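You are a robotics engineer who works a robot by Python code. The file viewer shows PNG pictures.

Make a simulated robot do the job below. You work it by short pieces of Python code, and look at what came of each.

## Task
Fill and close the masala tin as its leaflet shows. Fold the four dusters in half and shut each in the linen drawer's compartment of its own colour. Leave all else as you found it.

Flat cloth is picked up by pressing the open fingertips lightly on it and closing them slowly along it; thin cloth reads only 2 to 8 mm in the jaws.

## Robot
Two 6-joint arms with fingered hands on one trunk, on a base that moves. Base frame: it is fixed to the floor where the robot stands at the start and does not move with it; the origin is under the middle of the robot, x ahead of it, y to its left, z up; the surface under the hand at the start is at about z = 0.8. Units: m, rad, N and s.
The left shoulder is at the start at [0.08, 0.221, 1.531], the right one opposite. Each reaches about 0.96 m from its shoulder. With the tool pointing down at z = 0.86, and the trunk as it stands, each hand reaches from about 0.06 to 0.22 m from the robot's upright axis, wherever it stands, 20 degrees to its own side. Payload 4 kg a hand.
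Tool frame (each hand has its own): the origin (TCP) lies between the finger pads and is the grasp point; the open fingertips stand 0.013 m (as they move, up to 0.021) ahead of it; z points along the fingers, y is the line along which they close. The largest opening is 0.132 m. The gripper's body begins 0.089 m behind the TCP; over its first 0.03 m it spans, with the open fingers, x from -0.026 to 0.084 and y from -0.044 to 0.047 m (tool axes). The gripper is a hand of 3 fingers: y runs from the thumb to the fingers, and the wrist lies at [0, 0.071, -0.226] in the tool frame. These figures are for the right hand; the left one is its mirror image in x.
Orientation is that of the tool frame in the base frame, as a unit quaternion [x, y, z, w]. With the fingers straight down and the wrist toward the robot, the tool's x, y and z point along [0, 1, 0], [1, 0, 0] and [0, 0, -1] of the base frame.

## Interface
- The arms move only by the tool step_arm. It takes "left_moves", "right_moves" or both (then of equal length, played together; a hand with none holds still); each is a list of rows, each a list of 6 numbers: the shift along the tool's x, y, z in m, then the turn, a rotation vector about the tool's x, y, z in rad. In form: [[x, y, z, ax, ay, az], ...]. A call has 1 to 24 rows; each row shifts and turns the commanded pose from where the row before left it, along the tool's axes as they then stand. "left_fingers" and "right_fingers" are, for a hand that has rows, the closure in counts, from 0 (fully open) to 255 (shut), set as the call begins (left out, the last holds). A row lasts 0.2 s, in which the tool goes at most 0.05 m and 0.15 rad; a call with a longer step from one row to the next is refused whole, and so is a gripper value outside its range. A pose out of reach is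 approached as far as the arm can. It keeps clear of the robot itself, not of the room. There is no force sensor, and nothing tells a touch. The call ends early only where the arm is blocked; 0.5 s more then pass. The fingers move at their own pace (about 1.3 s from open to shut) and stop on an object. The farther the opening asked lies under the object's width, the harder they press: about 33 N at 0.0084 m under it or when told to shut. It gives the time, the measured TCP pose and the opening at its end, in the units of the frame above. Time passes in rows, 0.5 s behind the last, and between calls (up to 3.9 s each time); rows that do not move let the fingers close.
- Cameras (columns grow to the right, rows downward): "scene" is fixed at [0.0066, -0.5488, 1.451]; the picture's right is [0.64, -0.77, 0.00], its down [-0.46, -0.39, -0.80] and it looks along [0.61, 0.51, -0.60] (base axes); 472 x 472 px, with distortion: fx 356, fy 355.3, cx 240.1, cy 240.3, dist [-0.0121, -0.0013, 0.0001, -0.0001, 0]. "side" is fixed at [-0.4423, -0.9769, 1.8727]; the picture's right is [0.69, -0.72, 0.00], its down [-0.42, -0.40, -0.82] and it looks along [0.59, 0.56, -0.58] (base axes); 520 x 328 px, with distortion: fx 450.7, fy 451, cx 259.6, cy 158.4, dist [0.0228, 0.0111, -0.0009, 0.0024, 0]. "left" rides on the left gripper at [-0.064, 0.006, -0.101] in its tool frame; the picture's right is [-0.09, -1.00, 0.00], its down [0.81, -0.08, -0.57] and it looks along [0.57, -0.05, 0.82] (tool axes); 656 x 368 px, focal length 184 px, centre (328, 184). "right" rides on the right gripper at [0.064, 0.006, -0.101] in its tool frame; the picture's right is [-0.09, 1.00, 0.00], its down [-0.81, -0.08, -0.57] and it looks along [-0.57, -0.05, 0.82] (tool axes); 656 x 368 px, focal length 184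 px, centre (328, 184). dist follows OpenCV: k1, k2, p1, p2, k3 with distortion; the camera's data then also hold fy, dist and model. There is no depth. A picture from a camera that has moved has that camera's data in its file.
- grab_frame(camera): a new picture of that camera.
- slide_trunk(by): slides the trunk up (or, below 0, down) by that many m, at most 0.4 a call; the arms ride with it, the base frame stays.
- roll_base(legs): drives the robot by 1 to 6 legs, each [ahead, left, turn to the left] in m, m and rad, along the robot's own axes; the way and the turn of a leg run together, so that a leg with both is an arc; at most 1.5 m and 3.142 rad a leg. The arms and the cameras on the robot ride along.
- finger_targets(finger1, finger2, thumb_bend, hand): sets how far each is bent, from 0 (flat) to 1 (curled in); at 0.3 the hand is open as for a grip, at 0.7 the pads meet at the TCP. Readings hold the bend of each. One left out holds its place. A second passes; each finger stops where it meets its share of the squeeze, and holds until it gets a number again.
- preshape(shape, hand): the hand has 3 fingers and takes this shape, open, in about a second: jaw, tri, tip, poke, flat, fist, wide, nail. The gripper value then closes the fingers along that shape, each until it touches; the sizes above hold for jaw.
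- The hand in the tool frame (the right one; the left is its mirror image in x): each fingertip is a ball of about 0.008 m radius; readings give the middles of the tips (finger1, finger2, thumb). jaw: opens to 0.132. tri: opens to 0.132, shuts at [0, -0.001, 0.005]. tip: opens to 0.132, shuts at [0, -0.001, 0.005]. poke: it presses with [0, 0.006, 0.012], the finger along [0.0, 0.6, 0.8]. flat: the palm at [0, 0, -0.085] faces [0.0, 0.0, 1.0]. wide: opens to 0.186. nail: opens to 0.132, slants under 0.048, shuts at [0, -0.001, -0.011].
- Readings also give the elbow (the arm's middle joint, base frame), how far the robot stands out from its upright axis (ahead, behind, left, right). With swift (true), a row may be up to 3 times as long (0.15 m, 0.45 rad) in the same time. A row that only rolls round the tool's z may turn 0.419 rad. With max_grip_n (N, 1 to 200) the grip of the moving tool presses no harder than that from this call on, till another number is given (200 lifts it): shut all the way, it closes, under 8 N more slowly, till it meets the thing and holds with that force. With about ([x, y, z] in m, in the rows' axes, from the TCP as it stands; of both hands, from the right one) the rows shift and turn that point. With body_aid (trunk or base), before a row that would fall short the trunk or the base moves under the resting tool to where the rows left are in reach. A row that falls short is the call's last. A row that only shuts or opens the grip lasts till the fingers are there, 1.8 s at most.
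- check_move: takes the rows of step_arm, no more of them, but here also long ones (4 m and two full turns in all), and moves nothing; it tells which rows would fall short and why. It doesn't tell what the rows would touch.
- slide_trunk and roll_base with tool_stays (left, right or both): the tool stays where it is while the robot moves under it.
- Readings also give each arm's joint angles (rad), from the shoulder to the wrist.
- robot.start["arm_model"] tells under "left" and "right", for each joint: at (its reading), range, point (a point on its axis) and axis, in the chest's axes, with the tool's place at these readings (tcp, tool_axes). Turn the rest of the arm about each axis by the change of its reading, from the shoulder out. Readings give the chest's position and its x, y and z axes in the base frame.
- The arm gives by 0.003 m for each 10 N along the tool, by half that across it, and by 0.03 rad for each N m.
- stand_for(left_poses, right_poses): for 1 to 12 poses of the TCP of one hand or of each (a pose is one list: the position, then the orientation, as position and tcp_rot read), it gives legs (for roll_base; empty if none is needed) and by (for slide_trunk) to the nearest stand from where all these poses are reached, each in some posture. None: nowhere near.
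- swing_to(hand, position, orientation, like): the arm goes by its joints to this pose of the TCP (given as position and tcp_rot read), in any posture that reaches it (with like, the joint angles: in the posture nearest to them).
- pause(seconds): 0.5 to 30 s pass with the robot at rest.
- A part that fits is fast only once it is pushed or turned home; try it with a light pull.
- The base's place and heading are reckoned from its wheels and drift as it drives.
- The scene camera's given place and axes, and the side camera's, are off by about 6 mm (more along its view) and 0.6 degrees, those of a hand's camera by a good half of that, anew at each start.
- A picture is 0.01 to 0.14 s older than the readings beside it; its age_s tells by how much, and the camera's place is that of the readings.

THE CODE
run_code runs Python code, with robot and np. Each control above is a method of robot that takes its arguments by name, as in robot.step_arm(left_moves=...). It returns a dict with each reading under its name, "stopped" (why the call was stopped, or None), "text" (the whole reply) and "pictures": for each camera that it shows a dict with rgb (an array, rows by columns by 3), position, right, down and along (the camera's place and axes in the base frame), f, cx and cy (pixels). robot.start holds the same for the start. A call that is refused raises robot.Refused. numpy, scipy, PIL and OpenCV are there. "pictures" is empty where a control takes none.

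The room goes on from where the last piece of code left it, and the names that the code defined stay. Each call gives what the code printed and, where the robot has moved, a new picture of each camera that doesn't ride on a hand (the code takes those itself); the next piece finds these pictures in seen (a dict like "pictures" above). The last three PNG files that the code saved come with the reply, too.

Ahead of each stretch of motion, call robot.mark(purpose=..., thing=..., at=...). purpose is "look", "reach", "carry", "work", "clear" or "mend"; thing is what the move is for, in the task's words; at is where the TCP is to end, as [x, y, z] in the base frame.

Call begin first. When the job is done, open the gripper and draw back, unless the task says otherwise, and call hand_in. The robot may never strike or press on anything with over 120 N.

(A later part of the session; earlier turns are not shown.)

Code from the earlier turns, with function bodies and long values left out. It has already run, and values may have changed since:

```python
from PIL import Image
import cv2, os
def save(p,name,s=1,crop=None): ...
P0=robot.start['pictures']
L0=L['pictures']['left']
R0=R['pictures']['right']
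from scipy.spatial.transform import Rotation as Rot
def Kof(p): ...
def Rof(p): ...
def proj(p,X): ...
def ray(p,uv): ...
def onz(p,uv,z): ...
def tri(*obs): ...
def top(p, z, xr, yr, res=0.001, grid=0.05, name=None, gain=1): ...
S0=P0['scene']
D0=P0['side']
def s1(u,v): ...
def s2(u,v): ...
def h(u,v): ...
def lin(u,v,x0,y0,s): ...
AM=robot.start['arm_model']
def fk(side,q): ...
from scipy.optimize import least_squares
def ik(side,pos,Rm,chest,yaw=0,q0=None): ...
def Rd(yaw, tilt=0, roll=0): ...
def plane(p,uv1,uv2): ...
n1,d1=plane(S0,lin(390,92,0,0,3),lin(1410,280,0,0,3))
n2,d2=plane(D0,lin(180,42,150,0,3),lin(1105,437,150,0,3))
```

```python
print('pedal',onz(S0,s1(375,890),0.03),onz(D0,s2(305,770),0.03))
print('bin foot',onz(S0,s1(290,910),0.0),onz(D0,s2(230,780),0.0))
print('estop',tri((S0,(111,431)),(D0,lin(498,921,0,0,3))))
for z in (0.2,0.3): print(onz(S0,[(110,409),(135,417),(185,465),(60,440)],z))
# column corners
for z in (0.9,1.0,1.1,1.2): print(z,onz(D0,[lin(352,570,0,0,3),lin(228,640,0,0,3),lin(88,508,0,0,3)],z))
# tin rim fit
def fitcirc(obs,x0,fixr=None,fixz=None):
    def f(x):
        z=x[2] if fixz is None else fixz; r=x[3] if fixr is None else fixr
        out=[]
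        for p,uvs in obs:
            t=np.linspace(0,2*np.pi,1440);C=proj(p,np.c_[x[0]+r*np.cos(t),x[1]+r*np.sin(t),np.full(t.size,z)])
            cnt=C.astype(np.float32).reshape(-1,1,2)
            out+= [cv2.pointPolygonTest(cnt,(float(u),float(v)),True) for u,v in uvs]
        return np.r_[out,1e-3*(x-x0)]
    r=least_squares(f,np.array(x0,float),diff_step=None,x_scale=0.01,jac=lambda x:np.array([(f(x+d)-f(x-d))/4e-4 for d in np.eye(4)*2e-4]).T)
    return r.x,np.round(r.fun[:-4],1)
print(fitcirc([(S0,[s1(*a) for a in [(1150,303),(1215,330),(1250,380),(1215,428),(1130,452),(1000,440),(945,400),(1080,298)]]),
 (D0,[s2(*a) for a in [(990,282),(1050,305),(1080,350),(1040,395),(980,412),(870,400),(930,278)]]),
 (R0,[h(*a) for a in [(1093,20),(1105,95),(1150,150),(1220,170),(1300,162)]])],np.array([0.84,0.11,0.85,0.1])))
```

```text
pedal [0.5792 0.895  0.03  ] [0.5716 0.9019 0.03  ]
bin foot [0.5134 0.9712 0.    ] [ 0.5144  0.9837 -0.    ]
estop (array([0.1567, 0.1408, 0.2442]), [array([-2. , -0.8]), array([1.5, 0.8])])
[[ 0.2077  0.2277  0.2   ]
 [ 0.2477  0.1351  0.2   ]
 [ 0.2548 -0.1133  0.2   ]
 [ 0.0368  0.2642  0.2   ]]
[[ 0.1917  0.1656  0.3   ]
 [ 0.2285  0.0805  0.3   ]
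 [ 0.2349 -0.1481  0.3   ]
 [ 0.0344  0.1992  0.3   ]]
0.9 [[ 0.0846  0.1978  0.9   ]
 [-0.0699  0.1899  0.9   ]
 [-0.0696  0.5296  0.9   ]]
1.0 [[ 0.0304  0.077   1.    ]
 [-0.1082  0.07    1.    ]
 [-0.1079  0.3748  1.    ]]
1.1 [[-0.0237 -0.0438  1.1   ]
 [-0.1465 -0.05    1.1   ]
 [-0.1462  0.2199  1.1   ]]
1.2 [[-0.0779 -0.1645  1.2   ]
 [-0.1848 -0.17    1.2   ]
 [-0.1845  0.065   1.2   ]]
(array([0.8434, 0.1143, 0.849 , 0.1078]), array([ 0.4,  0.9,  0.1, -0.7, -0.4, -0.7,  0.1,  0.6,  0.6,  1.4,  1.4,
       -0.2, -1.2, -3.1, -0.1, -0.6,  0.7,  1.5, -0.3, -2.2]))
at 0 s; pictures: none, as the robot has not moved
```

```python
from scipy.spatial.transform import Slerp
from scipy.interpolate import PchipInterpolator, CubicSpline
ST=dict(robot.start)
LOG=[]
def upd(r):
    for k,v in r.items():
        if k not in('pictures',): ST[k]=v
    return r
def pose(side): return np.array(ST[side+'_position'],float),Rot.from_quat(ST[side+'_tcp_rot']).as_matrix()
def yawof(Rm): return np.degrees(np.arctan2(Rm[1,1],Rm[0,1]))
def show():
    for s in('left','right'):
        p,Rm=pose(s);print(s,p,'yaw %.1f'%yawof(Rm),'z',Rm[:,2].round(3),'w',ST[s+'_width'],'q',np.round(ST[s+'_joint angles'],2),'elb',ST[s+'_elbow'])
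    print('t',ST['time'],'base',ST['robot x, y, heading'],'chest',ST['chest position'],'stopped',ST['stopped'])
def dense(p0,R0,wps,blend=0.03,M=60):
    P=[p0];Q=[R0];knots=[0]
    for p,Rm in wps:
        p=np.array(p,float) if p is not None else P[-1]; Rm=Q[-1] if Rm is None else Rm
        pa,Ra=P[-1],Q[-1]; rv=Rot.from_matrix(Ra.T@Rm).as_rotvec()
        for t in np.linspace(0,1,M+1)[1:]:
            P.append(pa+(p-pa)*t);Q.append(Ra@Rot.from_rotvec(rv*t).as_matrix())
    return np.array(P),Rot.from_matrix(np.array(Q))
def plan(left=None,right=None,v=0.04,w=0.13,n=None,ease=True,start=None):
    D={s:dense(*(start[s] if start else pose(s)),wp) for s,wp in(('left',left),('right',right)) if wp}
    cost={s:np.maximum(np.linalg.norm(np.diff(P,axis=0),axis=1)/v,(Q[:-1].inv()*Q[1:]).magnitude()/w)+1e-9 for s,(P,Q) in D.items()}
    if len(D)==2 and len(cost['left'])==len(cost['right']):
        c=np.maximum(cost['left'],cost['right']);cost={s:c for s in D}
    tot=max(c.sum() for c in cost.values())
    if n is None: n=max(1,int(np.ceil(tot+(1.4 if ease and tot>1.5 else 0))))
    wt=np.ones(n)
    if ease and n>=3: wt[0]=0.55;wt[-1]=0.4
    if ease and n>=5: wt[-2]=0.8; wt[1]=0.9
    fr=np.r_[0,np.cumsum(wt)]/wt.sum()
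    out={};poses={}
    for s,(P,Q) in D.items():
        cs=np.r_[0,np.cumsum(cost[s])];cs/=cs[-1];f=np.clip(fr,0,1)
        Pn=np.stack([np.interp(f,cs,P[:,i]) for i in range(3)],1);Qn=Slerp(cs,Q)(f).as_matrix()
        out[s]=[list(map(float,np.r_[Qn[i].T@(Pn[i+1]-Pn[i]),Rot.from_matrix(Qn[i].T@Qn[i+1]).as_rotvec()])) for i in range(n)]
        poses[s]=(Pn,Qn)
    return out,poses
def chk(left=None,right=None,**k):
    rows,_=plan(left,right,**k)
    r=robot.check_move(**{s+'_moves':x[:24] for s,x in rows.items()});print(len(list(rows.values())[0]),'rows:',r['text'])
CMD={}
def go(left=None,right=None,lf=None,rf=None,extra=None,hold=0,quiet=False,**k):
    rows,poses=plan(left,right,**k)
    for s in rows: rows[s]+= [[0.]*6]*hold
    n=len(list(rows.values())[0]);nc=int(np.ceil(n/24));sz=int(np.ceil(n/nc))
    for i in range(0,n,sz):
        a={s+'_moves':x[i:i+sz] for s,x in rows.items()}
        if i==0:
            if lf is not None:a['left_fingers']=int(lf)
            if rf is not None:a['right_fingers']=int(rf)
        if extra:a.update(extra)
        r=upd(robot.step_arm(**a))
        if r['stopped']: print('STOPPED',r['stopped'],r['text']);break
    for s in rows:
        CMD[s]=(poses[s][0][-1],poses[s][1][-1]);p,Rm=pose(s)
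        if not quiet: print(s,n,'rows; at',p,'err mm',((p-CMD[s][0])*1e3).round(1),'deg %.1f'%np.degrees(Rot.from_matrix(Rm.T@CMD[s][1]).magnitude()),'w',ST[s+'_width'])
    return r
def cam(c): return robot.grab_frame(camera=c)['pictures'][c]
# wrist top height
for z in (1.2,1.22,1.24,1.26): print(z,onz(S0,lin(705,325,0,0,3),z),onz(D0,s2(910,62),z))
# leaflet corners
print('leaf top left',tri((S0,(272+305/5,140+85/5)),(D0,lin(1025,320,0,0,3))))
print('leaf bot left',tri((S0,(272+68/5,140+578/5)),(D0,lin(917,525,0,0,3)),(R0,h(822,379))))
print('leaf bot right',tri((S0,(272+757/5,140+1050/5)),(D0,lin(1167,715,0,0,3)),(R0,h(718,608))))
chk(left=[([0.36,0.42,1.07],Rd(-110))],right=[([0.53,-0.01,1.07],Rd(90))])
```

```text
1.2 [0.6482 0.003  1.2   ] [0.6589 0.0161 1.2   ]
1.22 [ 0.5971 -0.041   1.22  ] [ 0.6262 -0.0134  1.22  ]
1.24 [ 0.5459 -0.0849  1.24  ] [ 0.5934 -0.0429  1.24  ]
1.26 [ 0.4948 -0.1289  1.26  ] [ 0.5607 -0.0725  1.26  ]
leaf top left (array([ 0.8358, -0.1746,  1.0647]), [array([0.1, 0.1]), array([-0.1, -0.1])])
leaf bot left (array([ 0.6986, -0.138 ,  0.7995]), [array([-1.1, -0.6]), array([0.6, 0.6]), array([0.6, 0.6])])
leaf bot right (array([ 0.6168, -0.5507,  0.8016]), [array([-1.3,  0.3]), array([0.1, 0.6]), array([0.9, 1.1])])
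17 rows: right hand would fall short: row 1, 2, 3, 4, 5, 6, 7, 8, 9, 10, 11, 12, 13, 14, 15, 16 (row 1: joint 5 at its end (1 is at the shoulder); short by 0.005 m and 0.035 rad; no clear posture reaches the last pose from here; it does with the base -0.141 m ahead and 0.141 to the left; it does with the tool turned by [0.367, -0.367, 0.0] rad about the base axes; with body_aid the robot looks for a place from which the rows are in reach)
left fingertips at the last pose, as now bent (base frame): [[0.322, 0.353, 1.066], [0.345, 0.345, 1.066], [0.385, 0.489, 1.067]]
right fingertips at the last pose, as now bent (base frame): [[0.516, 0.063, 1.067], [0.54, 0.063, 1.067], [0.528, -0.086, 1.067]]
at 0 s; pictures: scene, side
```

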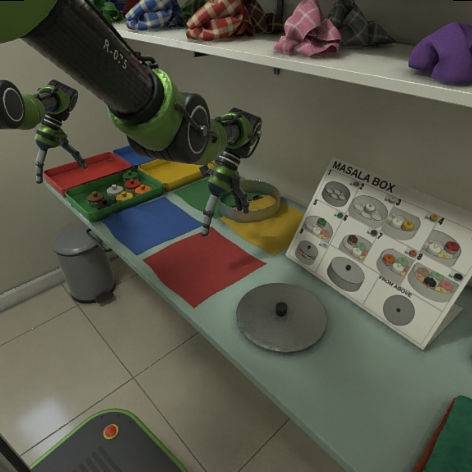

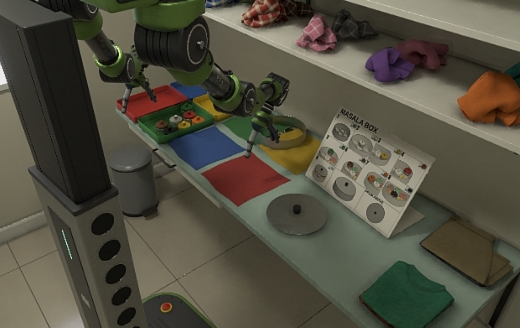

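```python
def chest(): return np.array(ST['chest position'],float),np.array(ST['chest axes'],float).T
def fkw(side,q,ch=None):
    c,Rc=ch or chest();T,pts=fk(side,q);u,s,vt=np.linalg.svd(Rc@T[:3,:3])
    return c+Rc@T[:3,3],u@vt,pts@Rc.T+c
def ikw(side,pos,Rm,q0=None,c=None,yaw=None):
    c0,Rc=chest();c=c0 if c is None else np.array(c,float)
    yaw=np.arctan2(Rc[1,0],Rc[0,0]) if yaw is None else yaw
    best=None
    sg=1 if side=='left' else -1
    seeds=[np.array(q0 if q0 is not None else ST[side+'_joint angles'],float)]
    seeds[0][3]=max(seeds[0][3],0.7)
    seeds+=[np.array([0,0.4,0,1.3,a,-1.2,b]) for a in(-0.5,0.5) for b in(-2.2,0,2.2)]
    for sd in seeds:
        q,e,pts=ik(side,pos,Rm,c,yaw,sd)
        if best is None or e<best[1]-1e-4: best=(q,e,pts)
        if best[1]<1e-4:break
    return best
def jpath(side,pos,Rm,n=8,q1=None,lift=0):
    q0=np.array(ST[side+'_joint angles'],float)
    if q1 is None:
        q1,e,_=ikw(side,pos,Rm);print(side,'goal q',q1.round(2),round(e,4))
    p0,R0=pose(side);a=fkw(side,q0);b=fkw(side,q1);out=[]
    for t in np.linspace(0,1,n+1)[1:]:
        p,Rr,pts=fkw(side,q0+(q1-q0)*t)
        p=p+(1-t)*(p0-a[0])+t*(np.array(pos)-b[0])+[0,0,lift*np.sin(np.pi*t)]
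        Rr=Rr@Rot.from_rotvec((1-t)*Rot.from_matrix(a[1].T@R0).as_rotvec()+t*Rot.from_matrix(b[1].T@Rm).as_rotvec()).as_matrix()
        out.append((p,Rr));print('  ',p,Rr[:,2].round(2),'wrist',pts[5].round(3))
    return out
wr=jpath('right',[0.55,-0.02,1.09],Rd(135));wl=jpath('left',[0.36,0.54,1.09],Rd(-125))
chk(left=wl,right=wr)
```

```text
right goal q [-0.54  0.36  0.    1.68 -0.69 -1.78 -2.06] 0.0
   [0.5971 0.0091 0.9462] [ 0.12  0.13 -0.99] wrist [ 0.634 -0.001  1.18 ]
   [0.6081 0.0278 0.9616] [ 0.17  0.24 -0.95] wrist [0.623 0.009 1.198]
   [0.6096 0.0413 0.98  ] [ 0.17  0.33 -0.93] wrist [0.609 0.017 1.216]
   [0.6034 0.0473 0.9995] [ 0.14  0.37 -0.92] wrist [0.592 0.024 1.235]
   [0.5922 0.0442 1.0193] [ 0.08  0.36 -0.93] wrist [0.572 0.029 1.254]
   [0.5784 0.0316 1.0399] [ 0.03  0.29 -0.96] wrist [0.55  0.031 1.274]
   [0.5641 0.0097 1.0628] [ 0.    0.16 -0.99] wrist [0.526 0.032 1.294]
   [ 0.55 -0.02  1.09] [-0. -0. -1.] wrist [0.499 0.03  1.314]
left goal q [ 0.82  0.02  0.    2.13 -0.11 -1.46 -3.  ] 0.0056
   [0.454  0.5789 0.9445] [ 0.12 -0.12 -0.99] wrist [0.493 0.587 1.178]
   [0.4576 0.5636 0.9581] [ 0.18 -0.22 -0.96] wrist [0.474 0.579 1.194]
   [0.4528 0.5498 0.9752] [ 0.2  -0.3  -0.93] wrist [0.453 0.569 1.211]
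   [0.4408 0.539  0.9941] [ 0.18 -0.34 -0.92] wrist [0.43  0.557 1.229]
   [0.4234 0.5323 1.0142] [ 0.14 -0.34 -0.93] wrist [0.405 0.541 1.249]
   [0.4028 0.5304 1.0357] [ 0.08 -0.28 -0.96] wrist [0.378 0.523 1.269]
   [0.3812 0.5333 1.0602] [ 0.03 -0.16 -0.99] wrist [0.351 0.502 1.291]
   [0.36 0.54 1.09] [-0. -0. -1.] wrist [0.322 0.479 1.313]
21 rows: every row is in reach
left fingertips at the last pose, as now bent (base frame): [[0.306, 0.485, 1.086], [0.326, 0.471, 1.086], [0.402, 0.6, 1.087]]
right fingertips at the last pose, as now bent (base frame): [[0.487, 0.023, 1.087], [0.504, 0.04, 1.087], [0.601, -0.074, 1.088]]
at 0 s; pictures: scene, side
```

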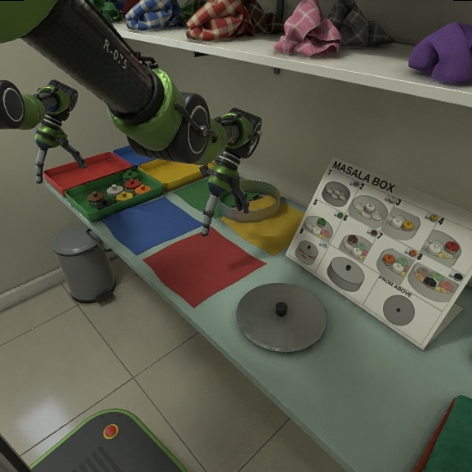

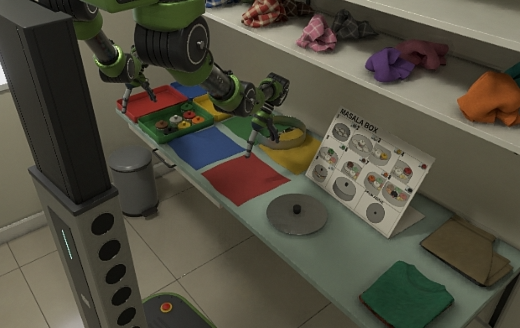

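```python
wl=jpath('left',[0.36,0.47,1.09],Rd(-100))
robot.mark(purpose='reach',thing='masala tin and the dusters lying in it',at=[0.77,0.03,0.965])
go(left=wl,right=wr,lf=120,rf=120)
upd(robot.slide_trunk(by=-0.125));show()
upd(robot.roll_base(legs=[[0.21,0.05,0]]));show()
L1=cam('left');R1=cam('right');save(L1,'l.png',2);save(R1,'r.png',2)
```

```text
left goal q [ 0.59 -0.06  0.    2.22 -0.48 -1.63 -2.5 ] 0.0
   [0.453  0.5768 0.9444] [ 0.08 -0.05 -1.  ] wrist [0.501 0.573 1.176]
   [0.4571 0.558  0.9562] [ 0.13 -0.11 -0.99] wrist [0.488 0.552 1.191]
   [0.4542 0.5388 0.9715] [ 0.15 -0.15 -0.98] wrist [0.473 0.53  1.207]
   [0.4449 0.5204 0.9898] [ 0.15 -0.17 -0.97] wrist [0.454 0.506 1.225]
   [0.4298 0.5037 1.0106] [ 0.12 -0.18 -0.98] wrist [0.432 0.481 1.245]
   [0.41   0.4895 1.0339] [ 0.08 -0.15 -0.99] wrist [0.407 0.455 1.267]
   [0.3864 0.4782 1.0602] [ 0.04 -0.09 -1.  ] wrist [0.378 0.428 1.29 ]
   [0.36 0.47 1.09] [-0. -0. -1.] wrist [0.347 0.4   1.314]
left 21 rows; at [0.3576 0.4692 1.0914] err mm [-2.4 -0.8  1.4] deg 0.3 w 0.0686
right 21 rows; at [ 0.5488 -0.0209  1.0915] err mm [-1.2 -0.9  1.5] deg 0.2 w 0.0692
left [0.3582 0.468  0.967 ] yaw -99.8 z [ 0.002 -0.002 -1.   ] w 0.0686 q [ 0.59 -0.06  0.    2.24 -0.48 -1.65 -2.5 ] elb [0.0929, 0.2297, 1.0264]
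right [ 0.5486 -0.0218  0.9676] yaw 134.9 z [ 0.001  0.003 -1.   ] w 0.0692 q [-0.54  0.35  0.    1.71 -0.69 -1.8  -2.07] elb [0.2203, -0.1378, 1.0669]
t 7.7 base [0.0029, 0.0026, 0.001] chest [0.0025, 0.001, 1.4049] stopped None
left [0.5594 0.5203 0.9662] yaw -99.6 z [ 0.002 -0.004 -1.   ] w 0.0686 q [ 0.6  -0.06  0.    2.24 -0.48 -1.64 -2.5 ] elb [0.2932, 0.2789, 1.0306]
right [0.7519 0.0296 0.9669] yaw 135.0 z [-0.001  0.002 -1.   ] w 0.0692 q [-0.54  0.35  0.    1.71 -0.69 -1.79 -2.07] elb [0.4248, -0.0875, 1.0673]
t 10.3 base [0.2037, 0.0518, 0.002] chest [0.2066, 0.0505, 1.405] stopped None
at 10 s; pictures: scene, side, l.png, r.png
```

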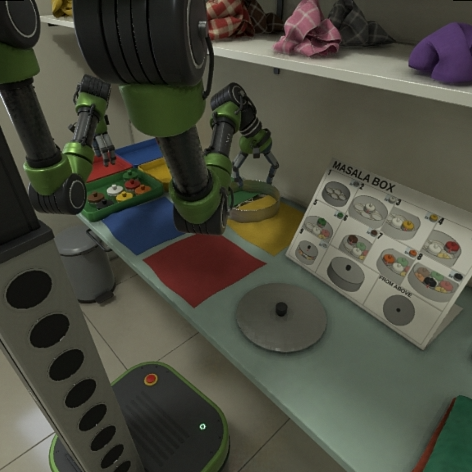

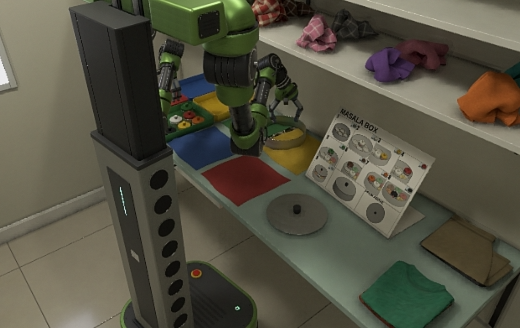

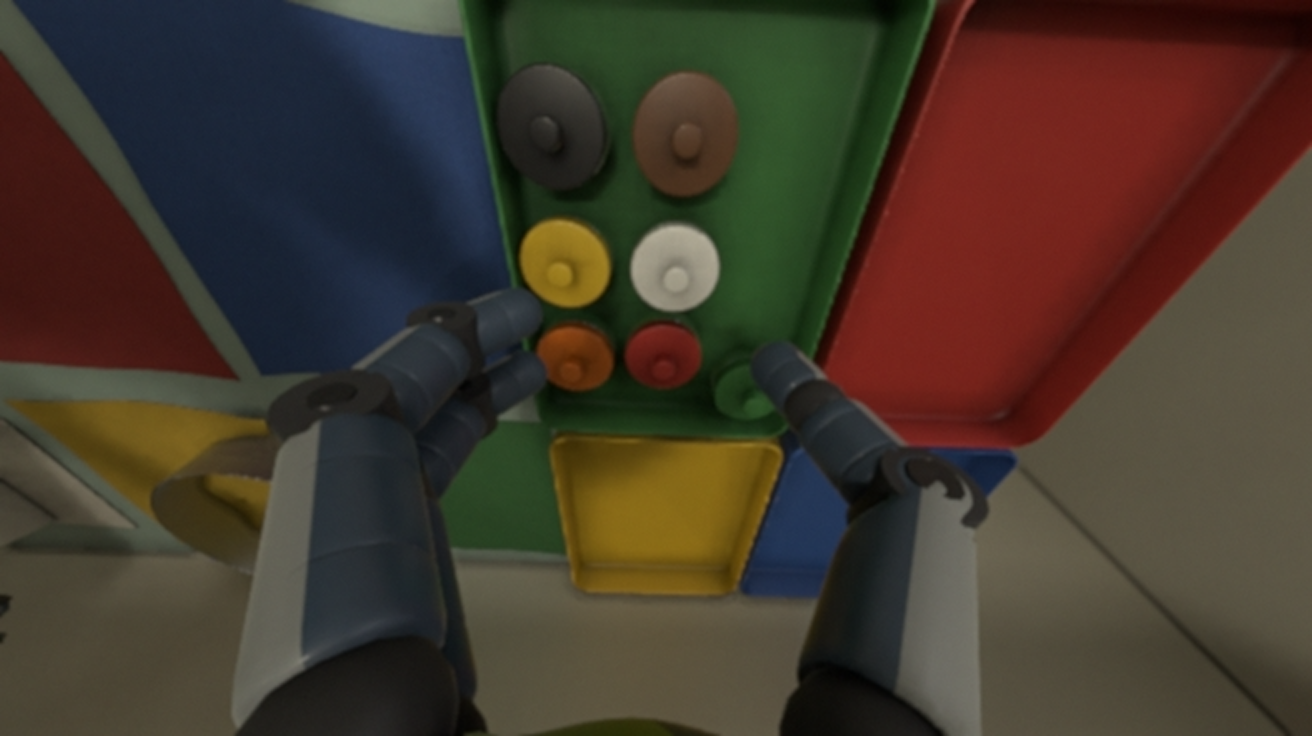

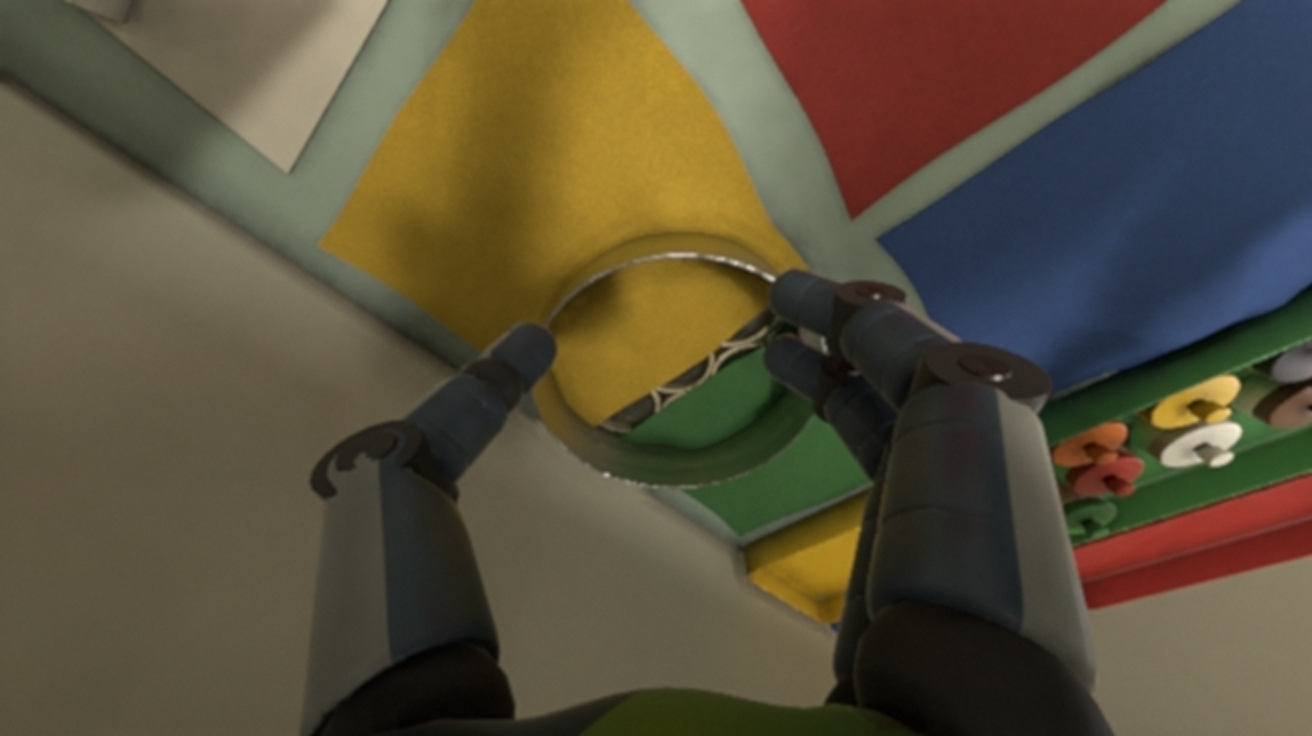

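```python
S1=seen['scene'];D1=seen['side']
def avg(c,n=6):
    ps=[cam(c) for _ in range(n)];p=dict(ps[0]);p['rgb']=np.mean([q['rgb'] for q in ps],0).round().astype(np.uint8);return p
R1=avg('right');S1=avg('scene')
save(R1,'a.png',7,(245,100,435,260))
top(R1,0.808,(0.65,1.05),(-0.2,0.45),res=0.0005,name='t1.png',gain=1.3)
save(S1,'b.png',10,(200,160,310,260))
print(robot.grab_frame(camera='left')['text'],ST['time'])
```

```text
taken 10.3
at 10 s; pictures: a.png, t1.png, b.png
```

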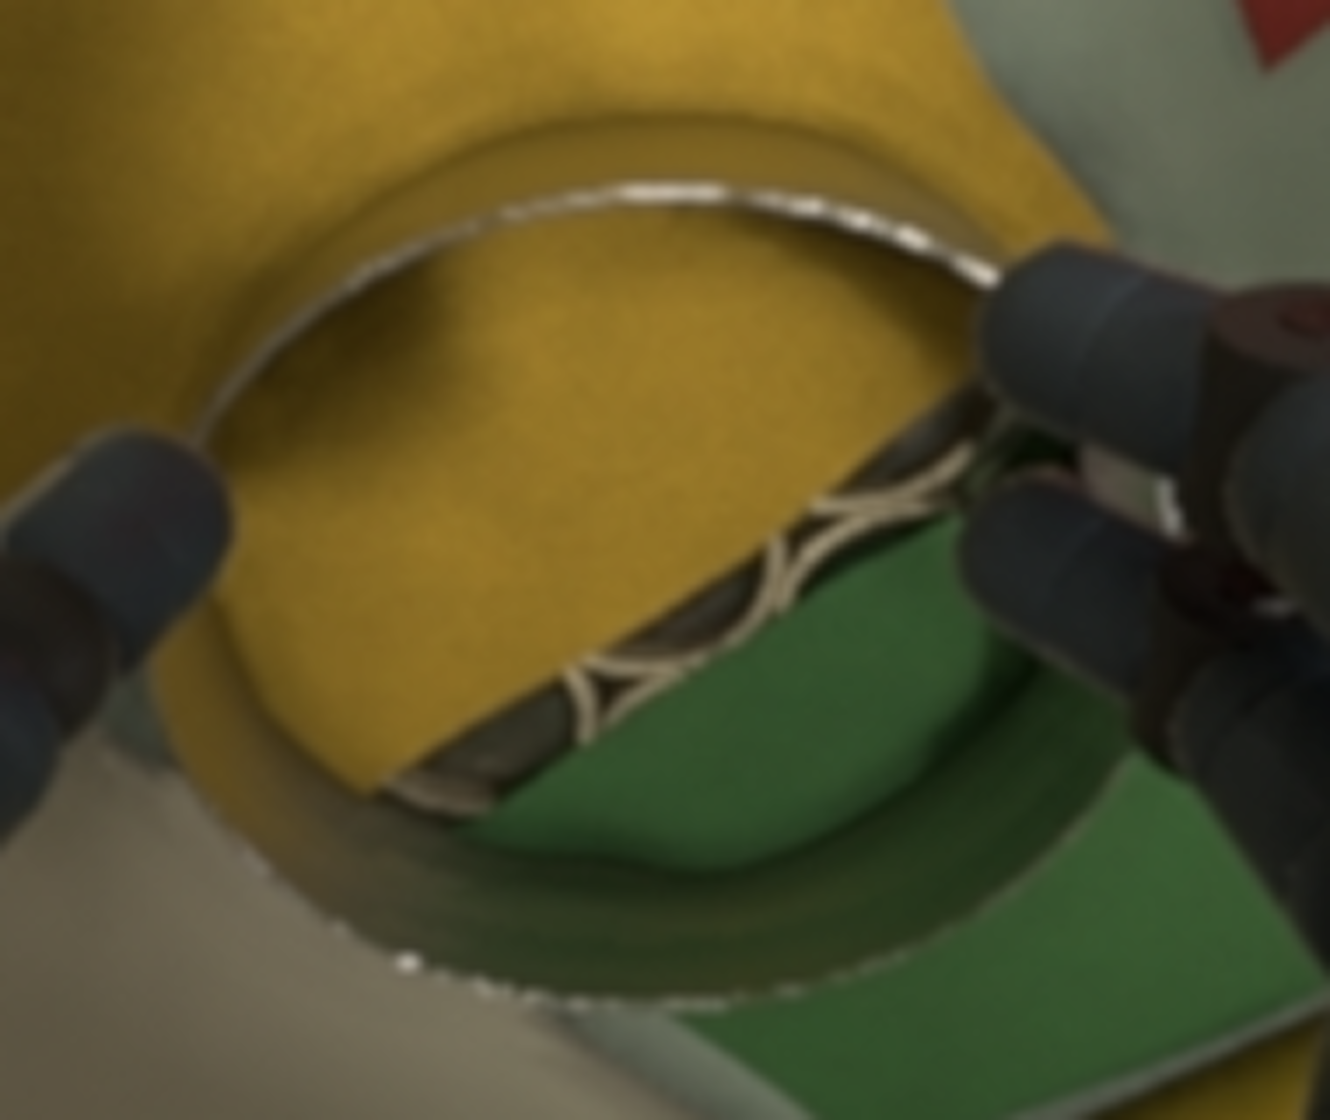

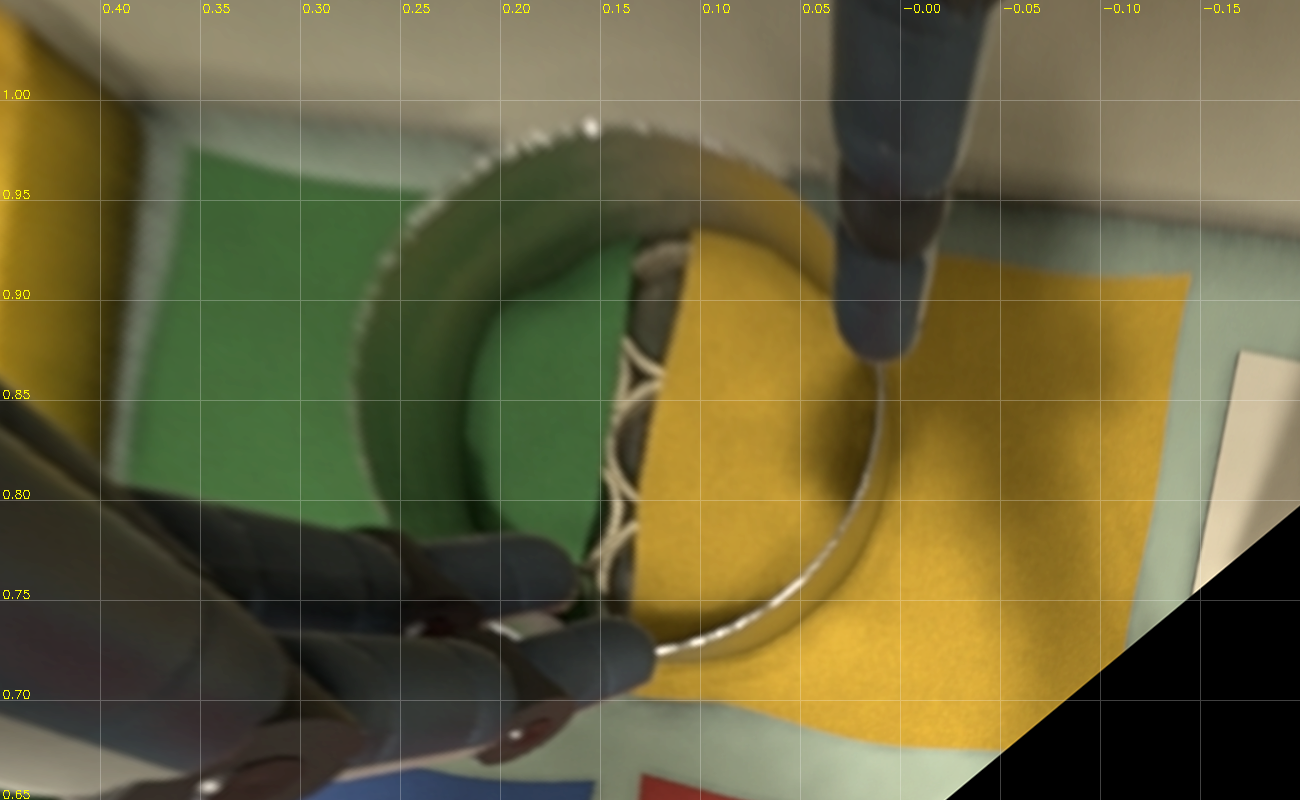

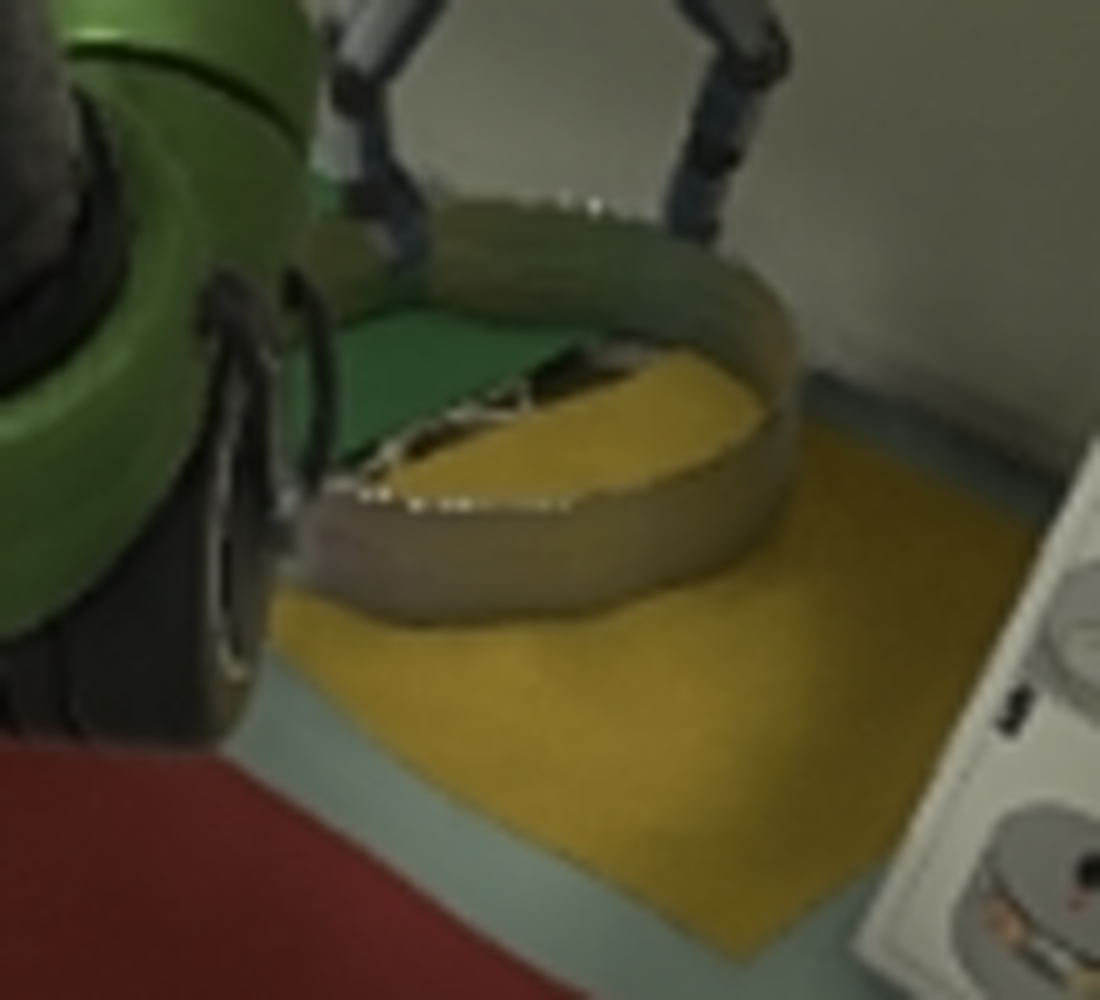

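```python
print(ST['right_fingertips'],ST['right_bend'],ST['left_fingertips'])
def a7(u,v): return lin(u,v,245,100,7)
rimR1=[a7(*a) for a in [(215,418),(290,333),(370,272),(520,212),(680,191),(820,207),(915,237),(980,272),(1110,790),(1030,880),(900,955),(790,993),(650,1003),(500,990),(405,962),(250,858)]]
rimR0=[h(*a) for a in [(1093,20),(1105,95),(1150,150),(1220,170),(1300,162)]]
print(fitcirc([(R1,rimR1),(R0,rimR0)],np.array([0.84,0.11,0.85,0.1])))
for z in (0.84,0.845,0.85,0.855): print(fitcirc([(R1,rimR1)],np.array([0.84,0.11,0.85,0.1]),fixz=z))
print('yellow far right',tri((R1,h(317,245)),(R0,h(1117,365))))
print('red far left',tri((R1,h(851,219)),(L1,h(240,380)),(S0,s1(910,535))))
print('blue far right',tri((R1,h(876,239)),(L1,h(260,374)),(S0,s1(872,520))))
print('yellow near right',tri((L1,h(5,400)),(R0,h(800,349))))
for nm,a,b in [('white',(325,86),(676,279)),('brown',(511,131),(687,142)),('red',(117,30),(663,372)),('green',(145,208),(757,408))]:
    print(nm,tri((L0,h(*a)),(L1,h(*b))))
top(L1,0.8,(0.4,1.05),(-0.2,0.9),res=0.0008,name='t1.png',gain=1.3)
top(R1,0.8,(0.4,1.05),(-0.2,0.9),res=0.0008,name='t2.png',gain=1.3)
```

```text
[[0.011, 0.0425, 0.0054], [-0.0117, 0.0417, 0.0045], [-0.0012, -0.043, 0.0053]] [0.49, 0.49, 0.5] [[-0.012, 0.0428, 0.0056], [0.0117, 0.0434, 0.0055], [0.0003, -0.0444, 0.004]]
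(array([0.8176, 0.1087, 0.8698, 0.0996]), array([-3.1, -3.2, -3.5, -3. , -2.6, -1.9, -1.5, -0.8,  1. ,  0.4,  0.6,
        0.2,  0.8, -0.2, -0.9, -1.8,  0.3,  2.1,  4. ,  2.9,  1.3]))
(array([0.8356, 0.1235, 0.85  , 0.1159]), array([ 0.4,  0.2, -0.3, -0.2, -0.2, -0. , -0. ,  0.3,  0.1, -0.4,  0.1,
       -0.2,  0.7,  0.2, -0.3, -0.3]))
(array([0.8327, 0.1205, 0.85  , 0.1134]), array([ 0.4,  0.2, -0.3, -0.2, -0.2, -0. , -0. ,  0.3,  0.1, -0.4,  0.1,
       -0.2,  0.7,  0.2, -0.3, -0.3]))
(array([0.8297, 0.1176, 0.85  , 0.1109]), array([ 0.4,  0.2, -0.3, -0.2, -0.2, -0. , -0. ,  0.3,  0.1, -0.4,  0.1,
       -0.2,  0.7,  0.2, -0.3, -0.3]))
(array([0.8268, 0.1146, 0.85  , 0.1083]), array([ 0.4,  0.2, -0.3, -0.2, -0.2, -0. , -0. ,  0.3,  0.1, -0.4,  0.1,
       -0.2,  0.7,  0.2, -0.3, -0.3]))
yellow far right (array([ 0.9158, -0.1428,  0.8056]), [array([2.6, 2.4]), array([-2.3,  2. ])])
red far left (array([0.6662, 0.1279, 0.8002]), [array([-4.7,  0.2]), array([-1.4, -0. ]), array([-1.7, -0.5])])
blue far right (array([0.6609, 0.154 , 0.8022]), [array([-2.7, -0.2]), array([-0.8,  0.4]), array([-1.1, -0.2])])
yellow near right (array([ 0.6726, -0.1035,  0.8032]), [array([0.7, 0.9]), array([-1.3,  0.1])])
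white (array([0.5755, 0.5312, 0.8611]), [array([-0.7, -2.3]), array([ 1.2, -0.1])])
brown (array([0.5073, 0.5395, 0.8595]), [array([-0.2, -2. ]), array([ 1.4, -0.1])])
red (array([0.6406, 0.5204, 0.863 ]), [array([-2.8, -4.9]), array([ 1.8, -0.1])])
green (array([0.6939, 0.5902, 0.8459]), [array([-0.1, -0.1]), array([0.1, 0. ])])
at 10 s; pictures: t1.png, t2.png
```

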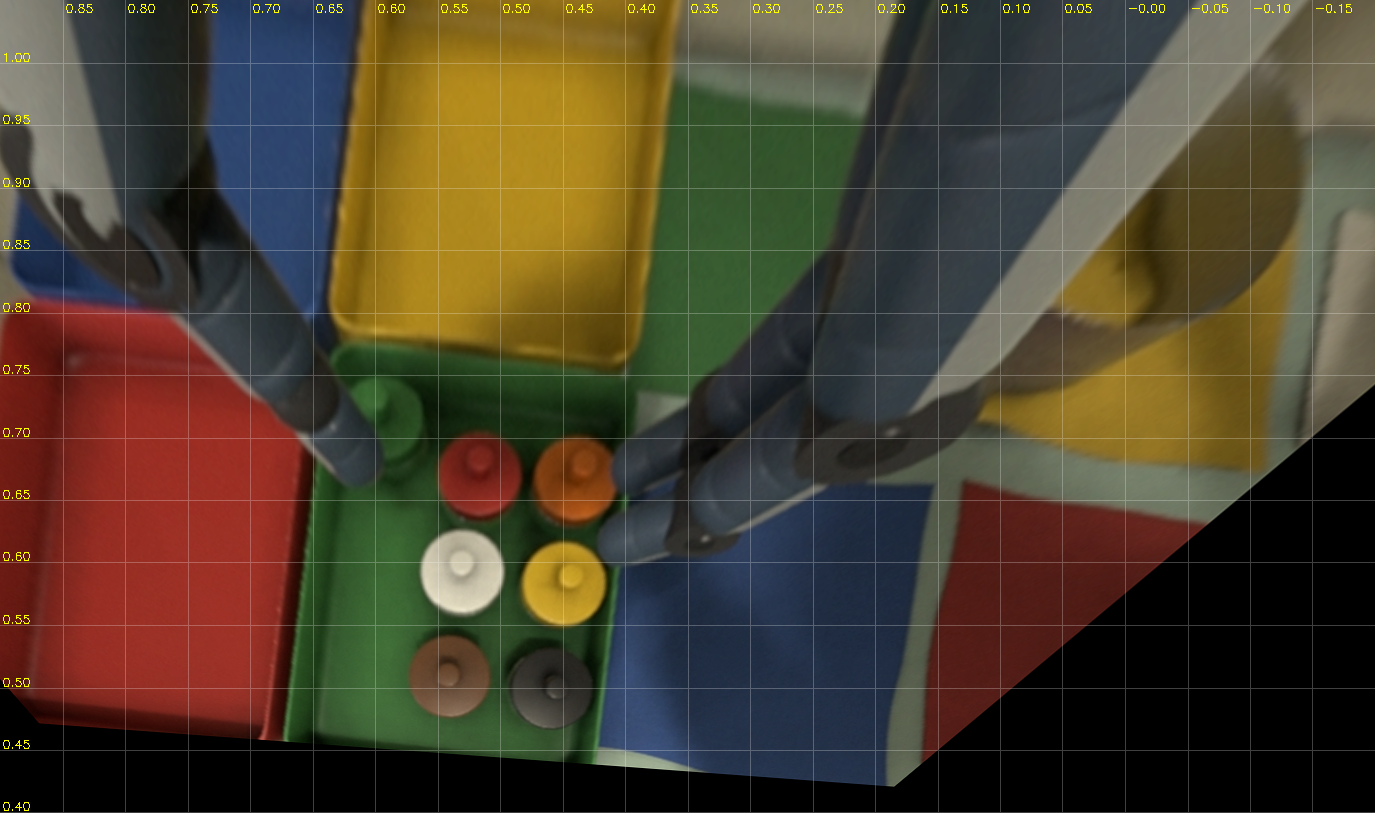

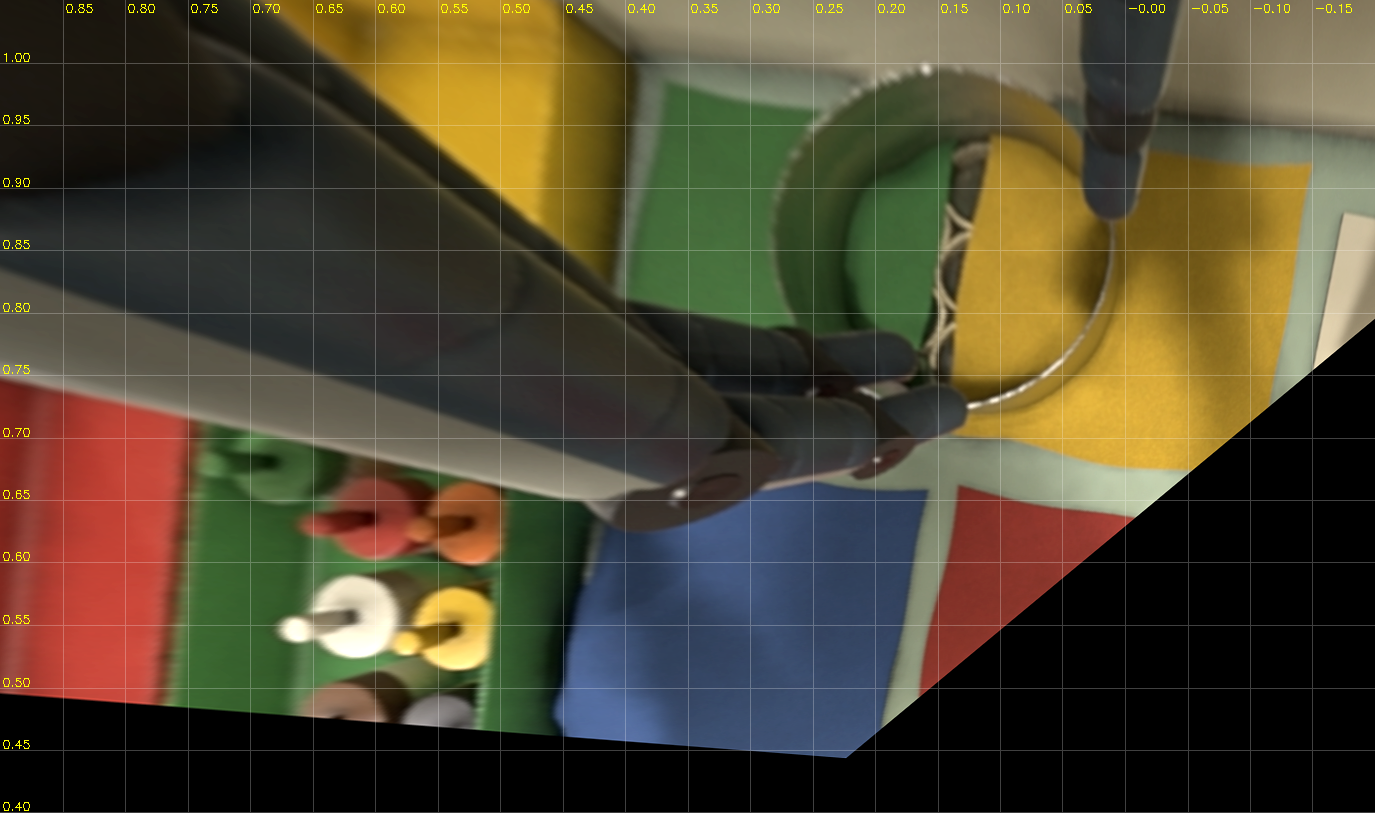

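```python
def cl(w): return int(round(255*(1-w/0.131)))
wr=[([0.715,0.005,0.89],Rd(165)),([0.712,0.003,0.835],Rd(170))]
wl=[([0.66,0.37,0.96],Rd(-125)),([0.71,0.30,0.93],Rd(-140))]
chk(left=wl,right=wr)
robot.mark(purpose='reach',thing='yellow duster',at=[0.712,0.003,0.812])
go(left=wl,right=wr,lf=cl(0.045),rf=cl(0.045));show()
L2=cam('left');R2=cam('right');save(L2,'l.png',2);save(R2,'r.png',2)
print(ST['right_fingertips'])
```

```text
9 rows: every row is in reach
left fingertips at the last pose, as now bent (base frame): [[0.671, 0.281, 0.925], [0.686, 0.263, 0.925], [0.745, 0.328, 0.926]]
right fingertips at the last pose, as now bent (base frame): [[0.669, -0.001, 0.83], [0.673, 0.023, 0.83], [0.755, -0.004, 0.83]]
left 9 rows; at [0.7096 0.3006 0.9293] err mm [-0.4  0.6 -0.7] deg 0.1 w 0.0453
right 9 rows; at [0.7135 0.0028 0.8351] err mm [ 1.5 -0.2  0.1] deg 0.3 w 0.0466
left [0.7096 0.3006 0.9293] yaw -140.0 z [-0.002  0.001 -1.   ] w 0.0453 q [-0.04  0.04  0.    2.02 -0.45 -1.51 -2.5 ] elb [0.3347, 0.2686, 1.0319]
right [0.7135 0.0028 0.8351] yaw 170.0 z [-0.004 -0.001 -1.   ] w 0.0466 q [-0.48  0.06  0.    1.71 -0.43 -1.21 -2.45] elb [0.3371, -0.1427, 1.0315]
t 13.3 base [0.2037, 0.0517, 0.002] chest [0.2073, 0.05, 1.4048] stopped None
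[[0.0124, 0.0305, 0.0048], [-0.0117, 0.0316, 0.0047], [0.0, -0.0313, 0.0041]]
at 13 s; pictures: scene, side, l.png, r.png
```

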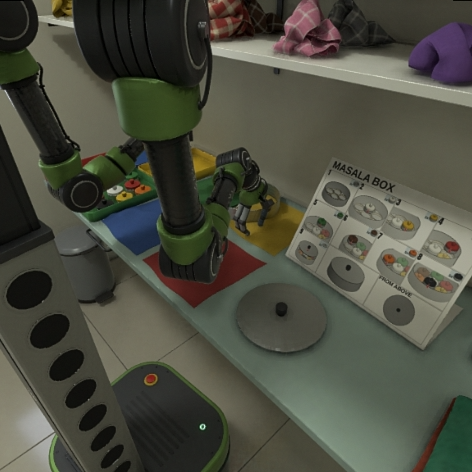

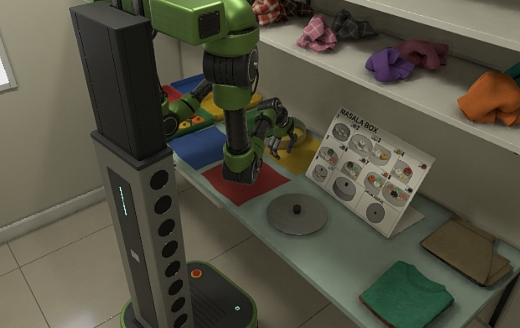

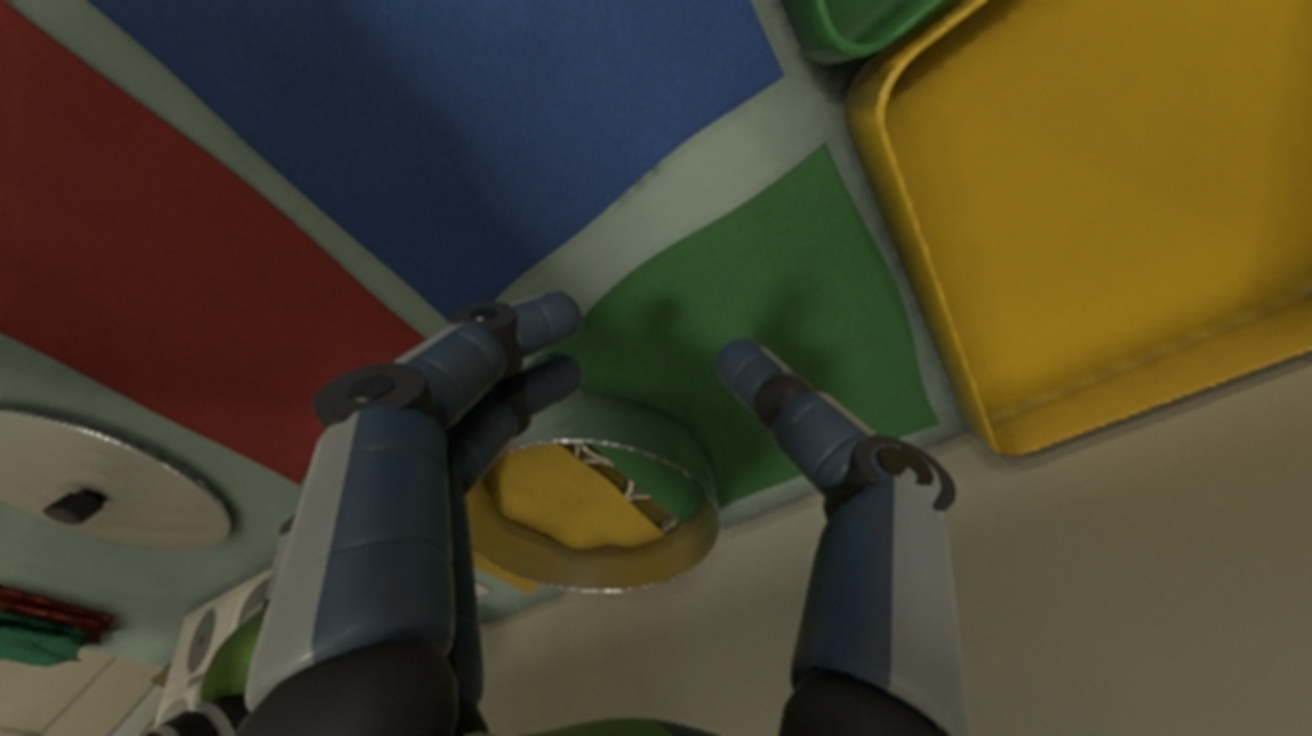

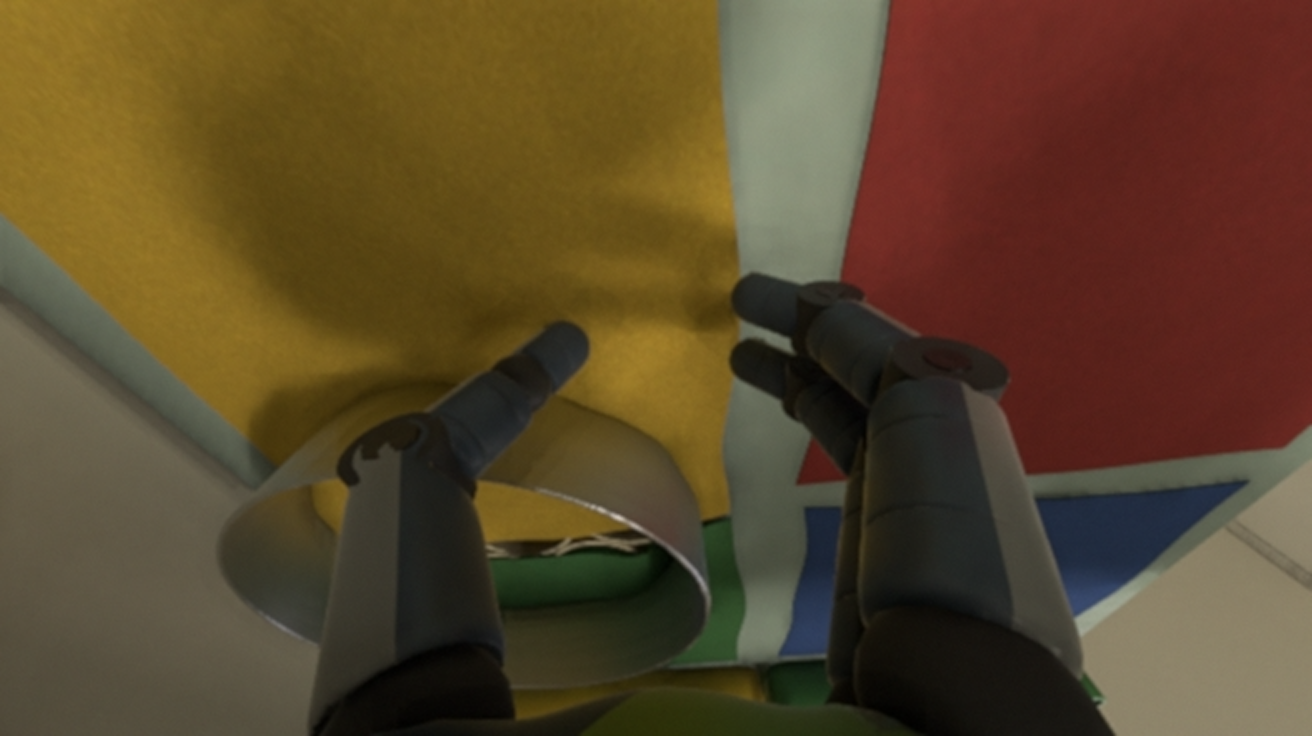

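```python
def tips(side):
    p,Rm=pose(side);return p+np.array(ST[side+'_fingertips'])@Rm.T
def ballring(p,C,r=0.008):
    d=C-p['position'];D=np.linalg.norm(d);d/=D;a=np.cross(d,[0.3,0.5,0.8]);a/=np.linalg.norm(a);b=np.cross(d,a)
    t=np.linspace(0,2*np.pi,60);return C+r*(np.outer(np.cos(t),a)+np.outer(np.sin(t),b))
def over(p,curves,name,s=4,crop=None,gain=1,pts=None):
    crop=crop or (0,0,p['rgb'].shape[1],p['rgb'].shape[0])
    im=p['rgb'][crop[1]:crop[3],crop[0]:crop[2]];im=cv2.resize(im,None,fx=s,fy=s,interpolation=cv2.INTER_CUBIC)
    im=np.clip(im.astype(float)*gain,0,255).astype(np.uint8)
    f=lambda X:((proj(p,X)-crop[:2]+.5)*s-.5)
    for c in curves: cv2.polylines(im,[np.round(f(c)*8).astype(np.int32)],False,(0,255,255),1,cv2.LINE_AA,3)
    if pts is not None:
        for u,v in f(pts): cv2.drawMarker(im,(int(round(u)),int(round(v))),(255,0,255),cv2.MARKER_CROSS,12,1)
    if name: Image.fromarray(im).save(name)
    return im
R2=avg('right');L2=avg('left');TR2=tips('right');TL2=tips('left')
over(R2,[ballring(R2,c) for c in TR2],'a.png',7,(250,120,430,280),1.6)
over(L2,[ballring(L2,c) for c in TL2],'b.png',7,(230,130,410,300),1.6)
```

```text
at 13 s; pictures: a.png, b.png
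```

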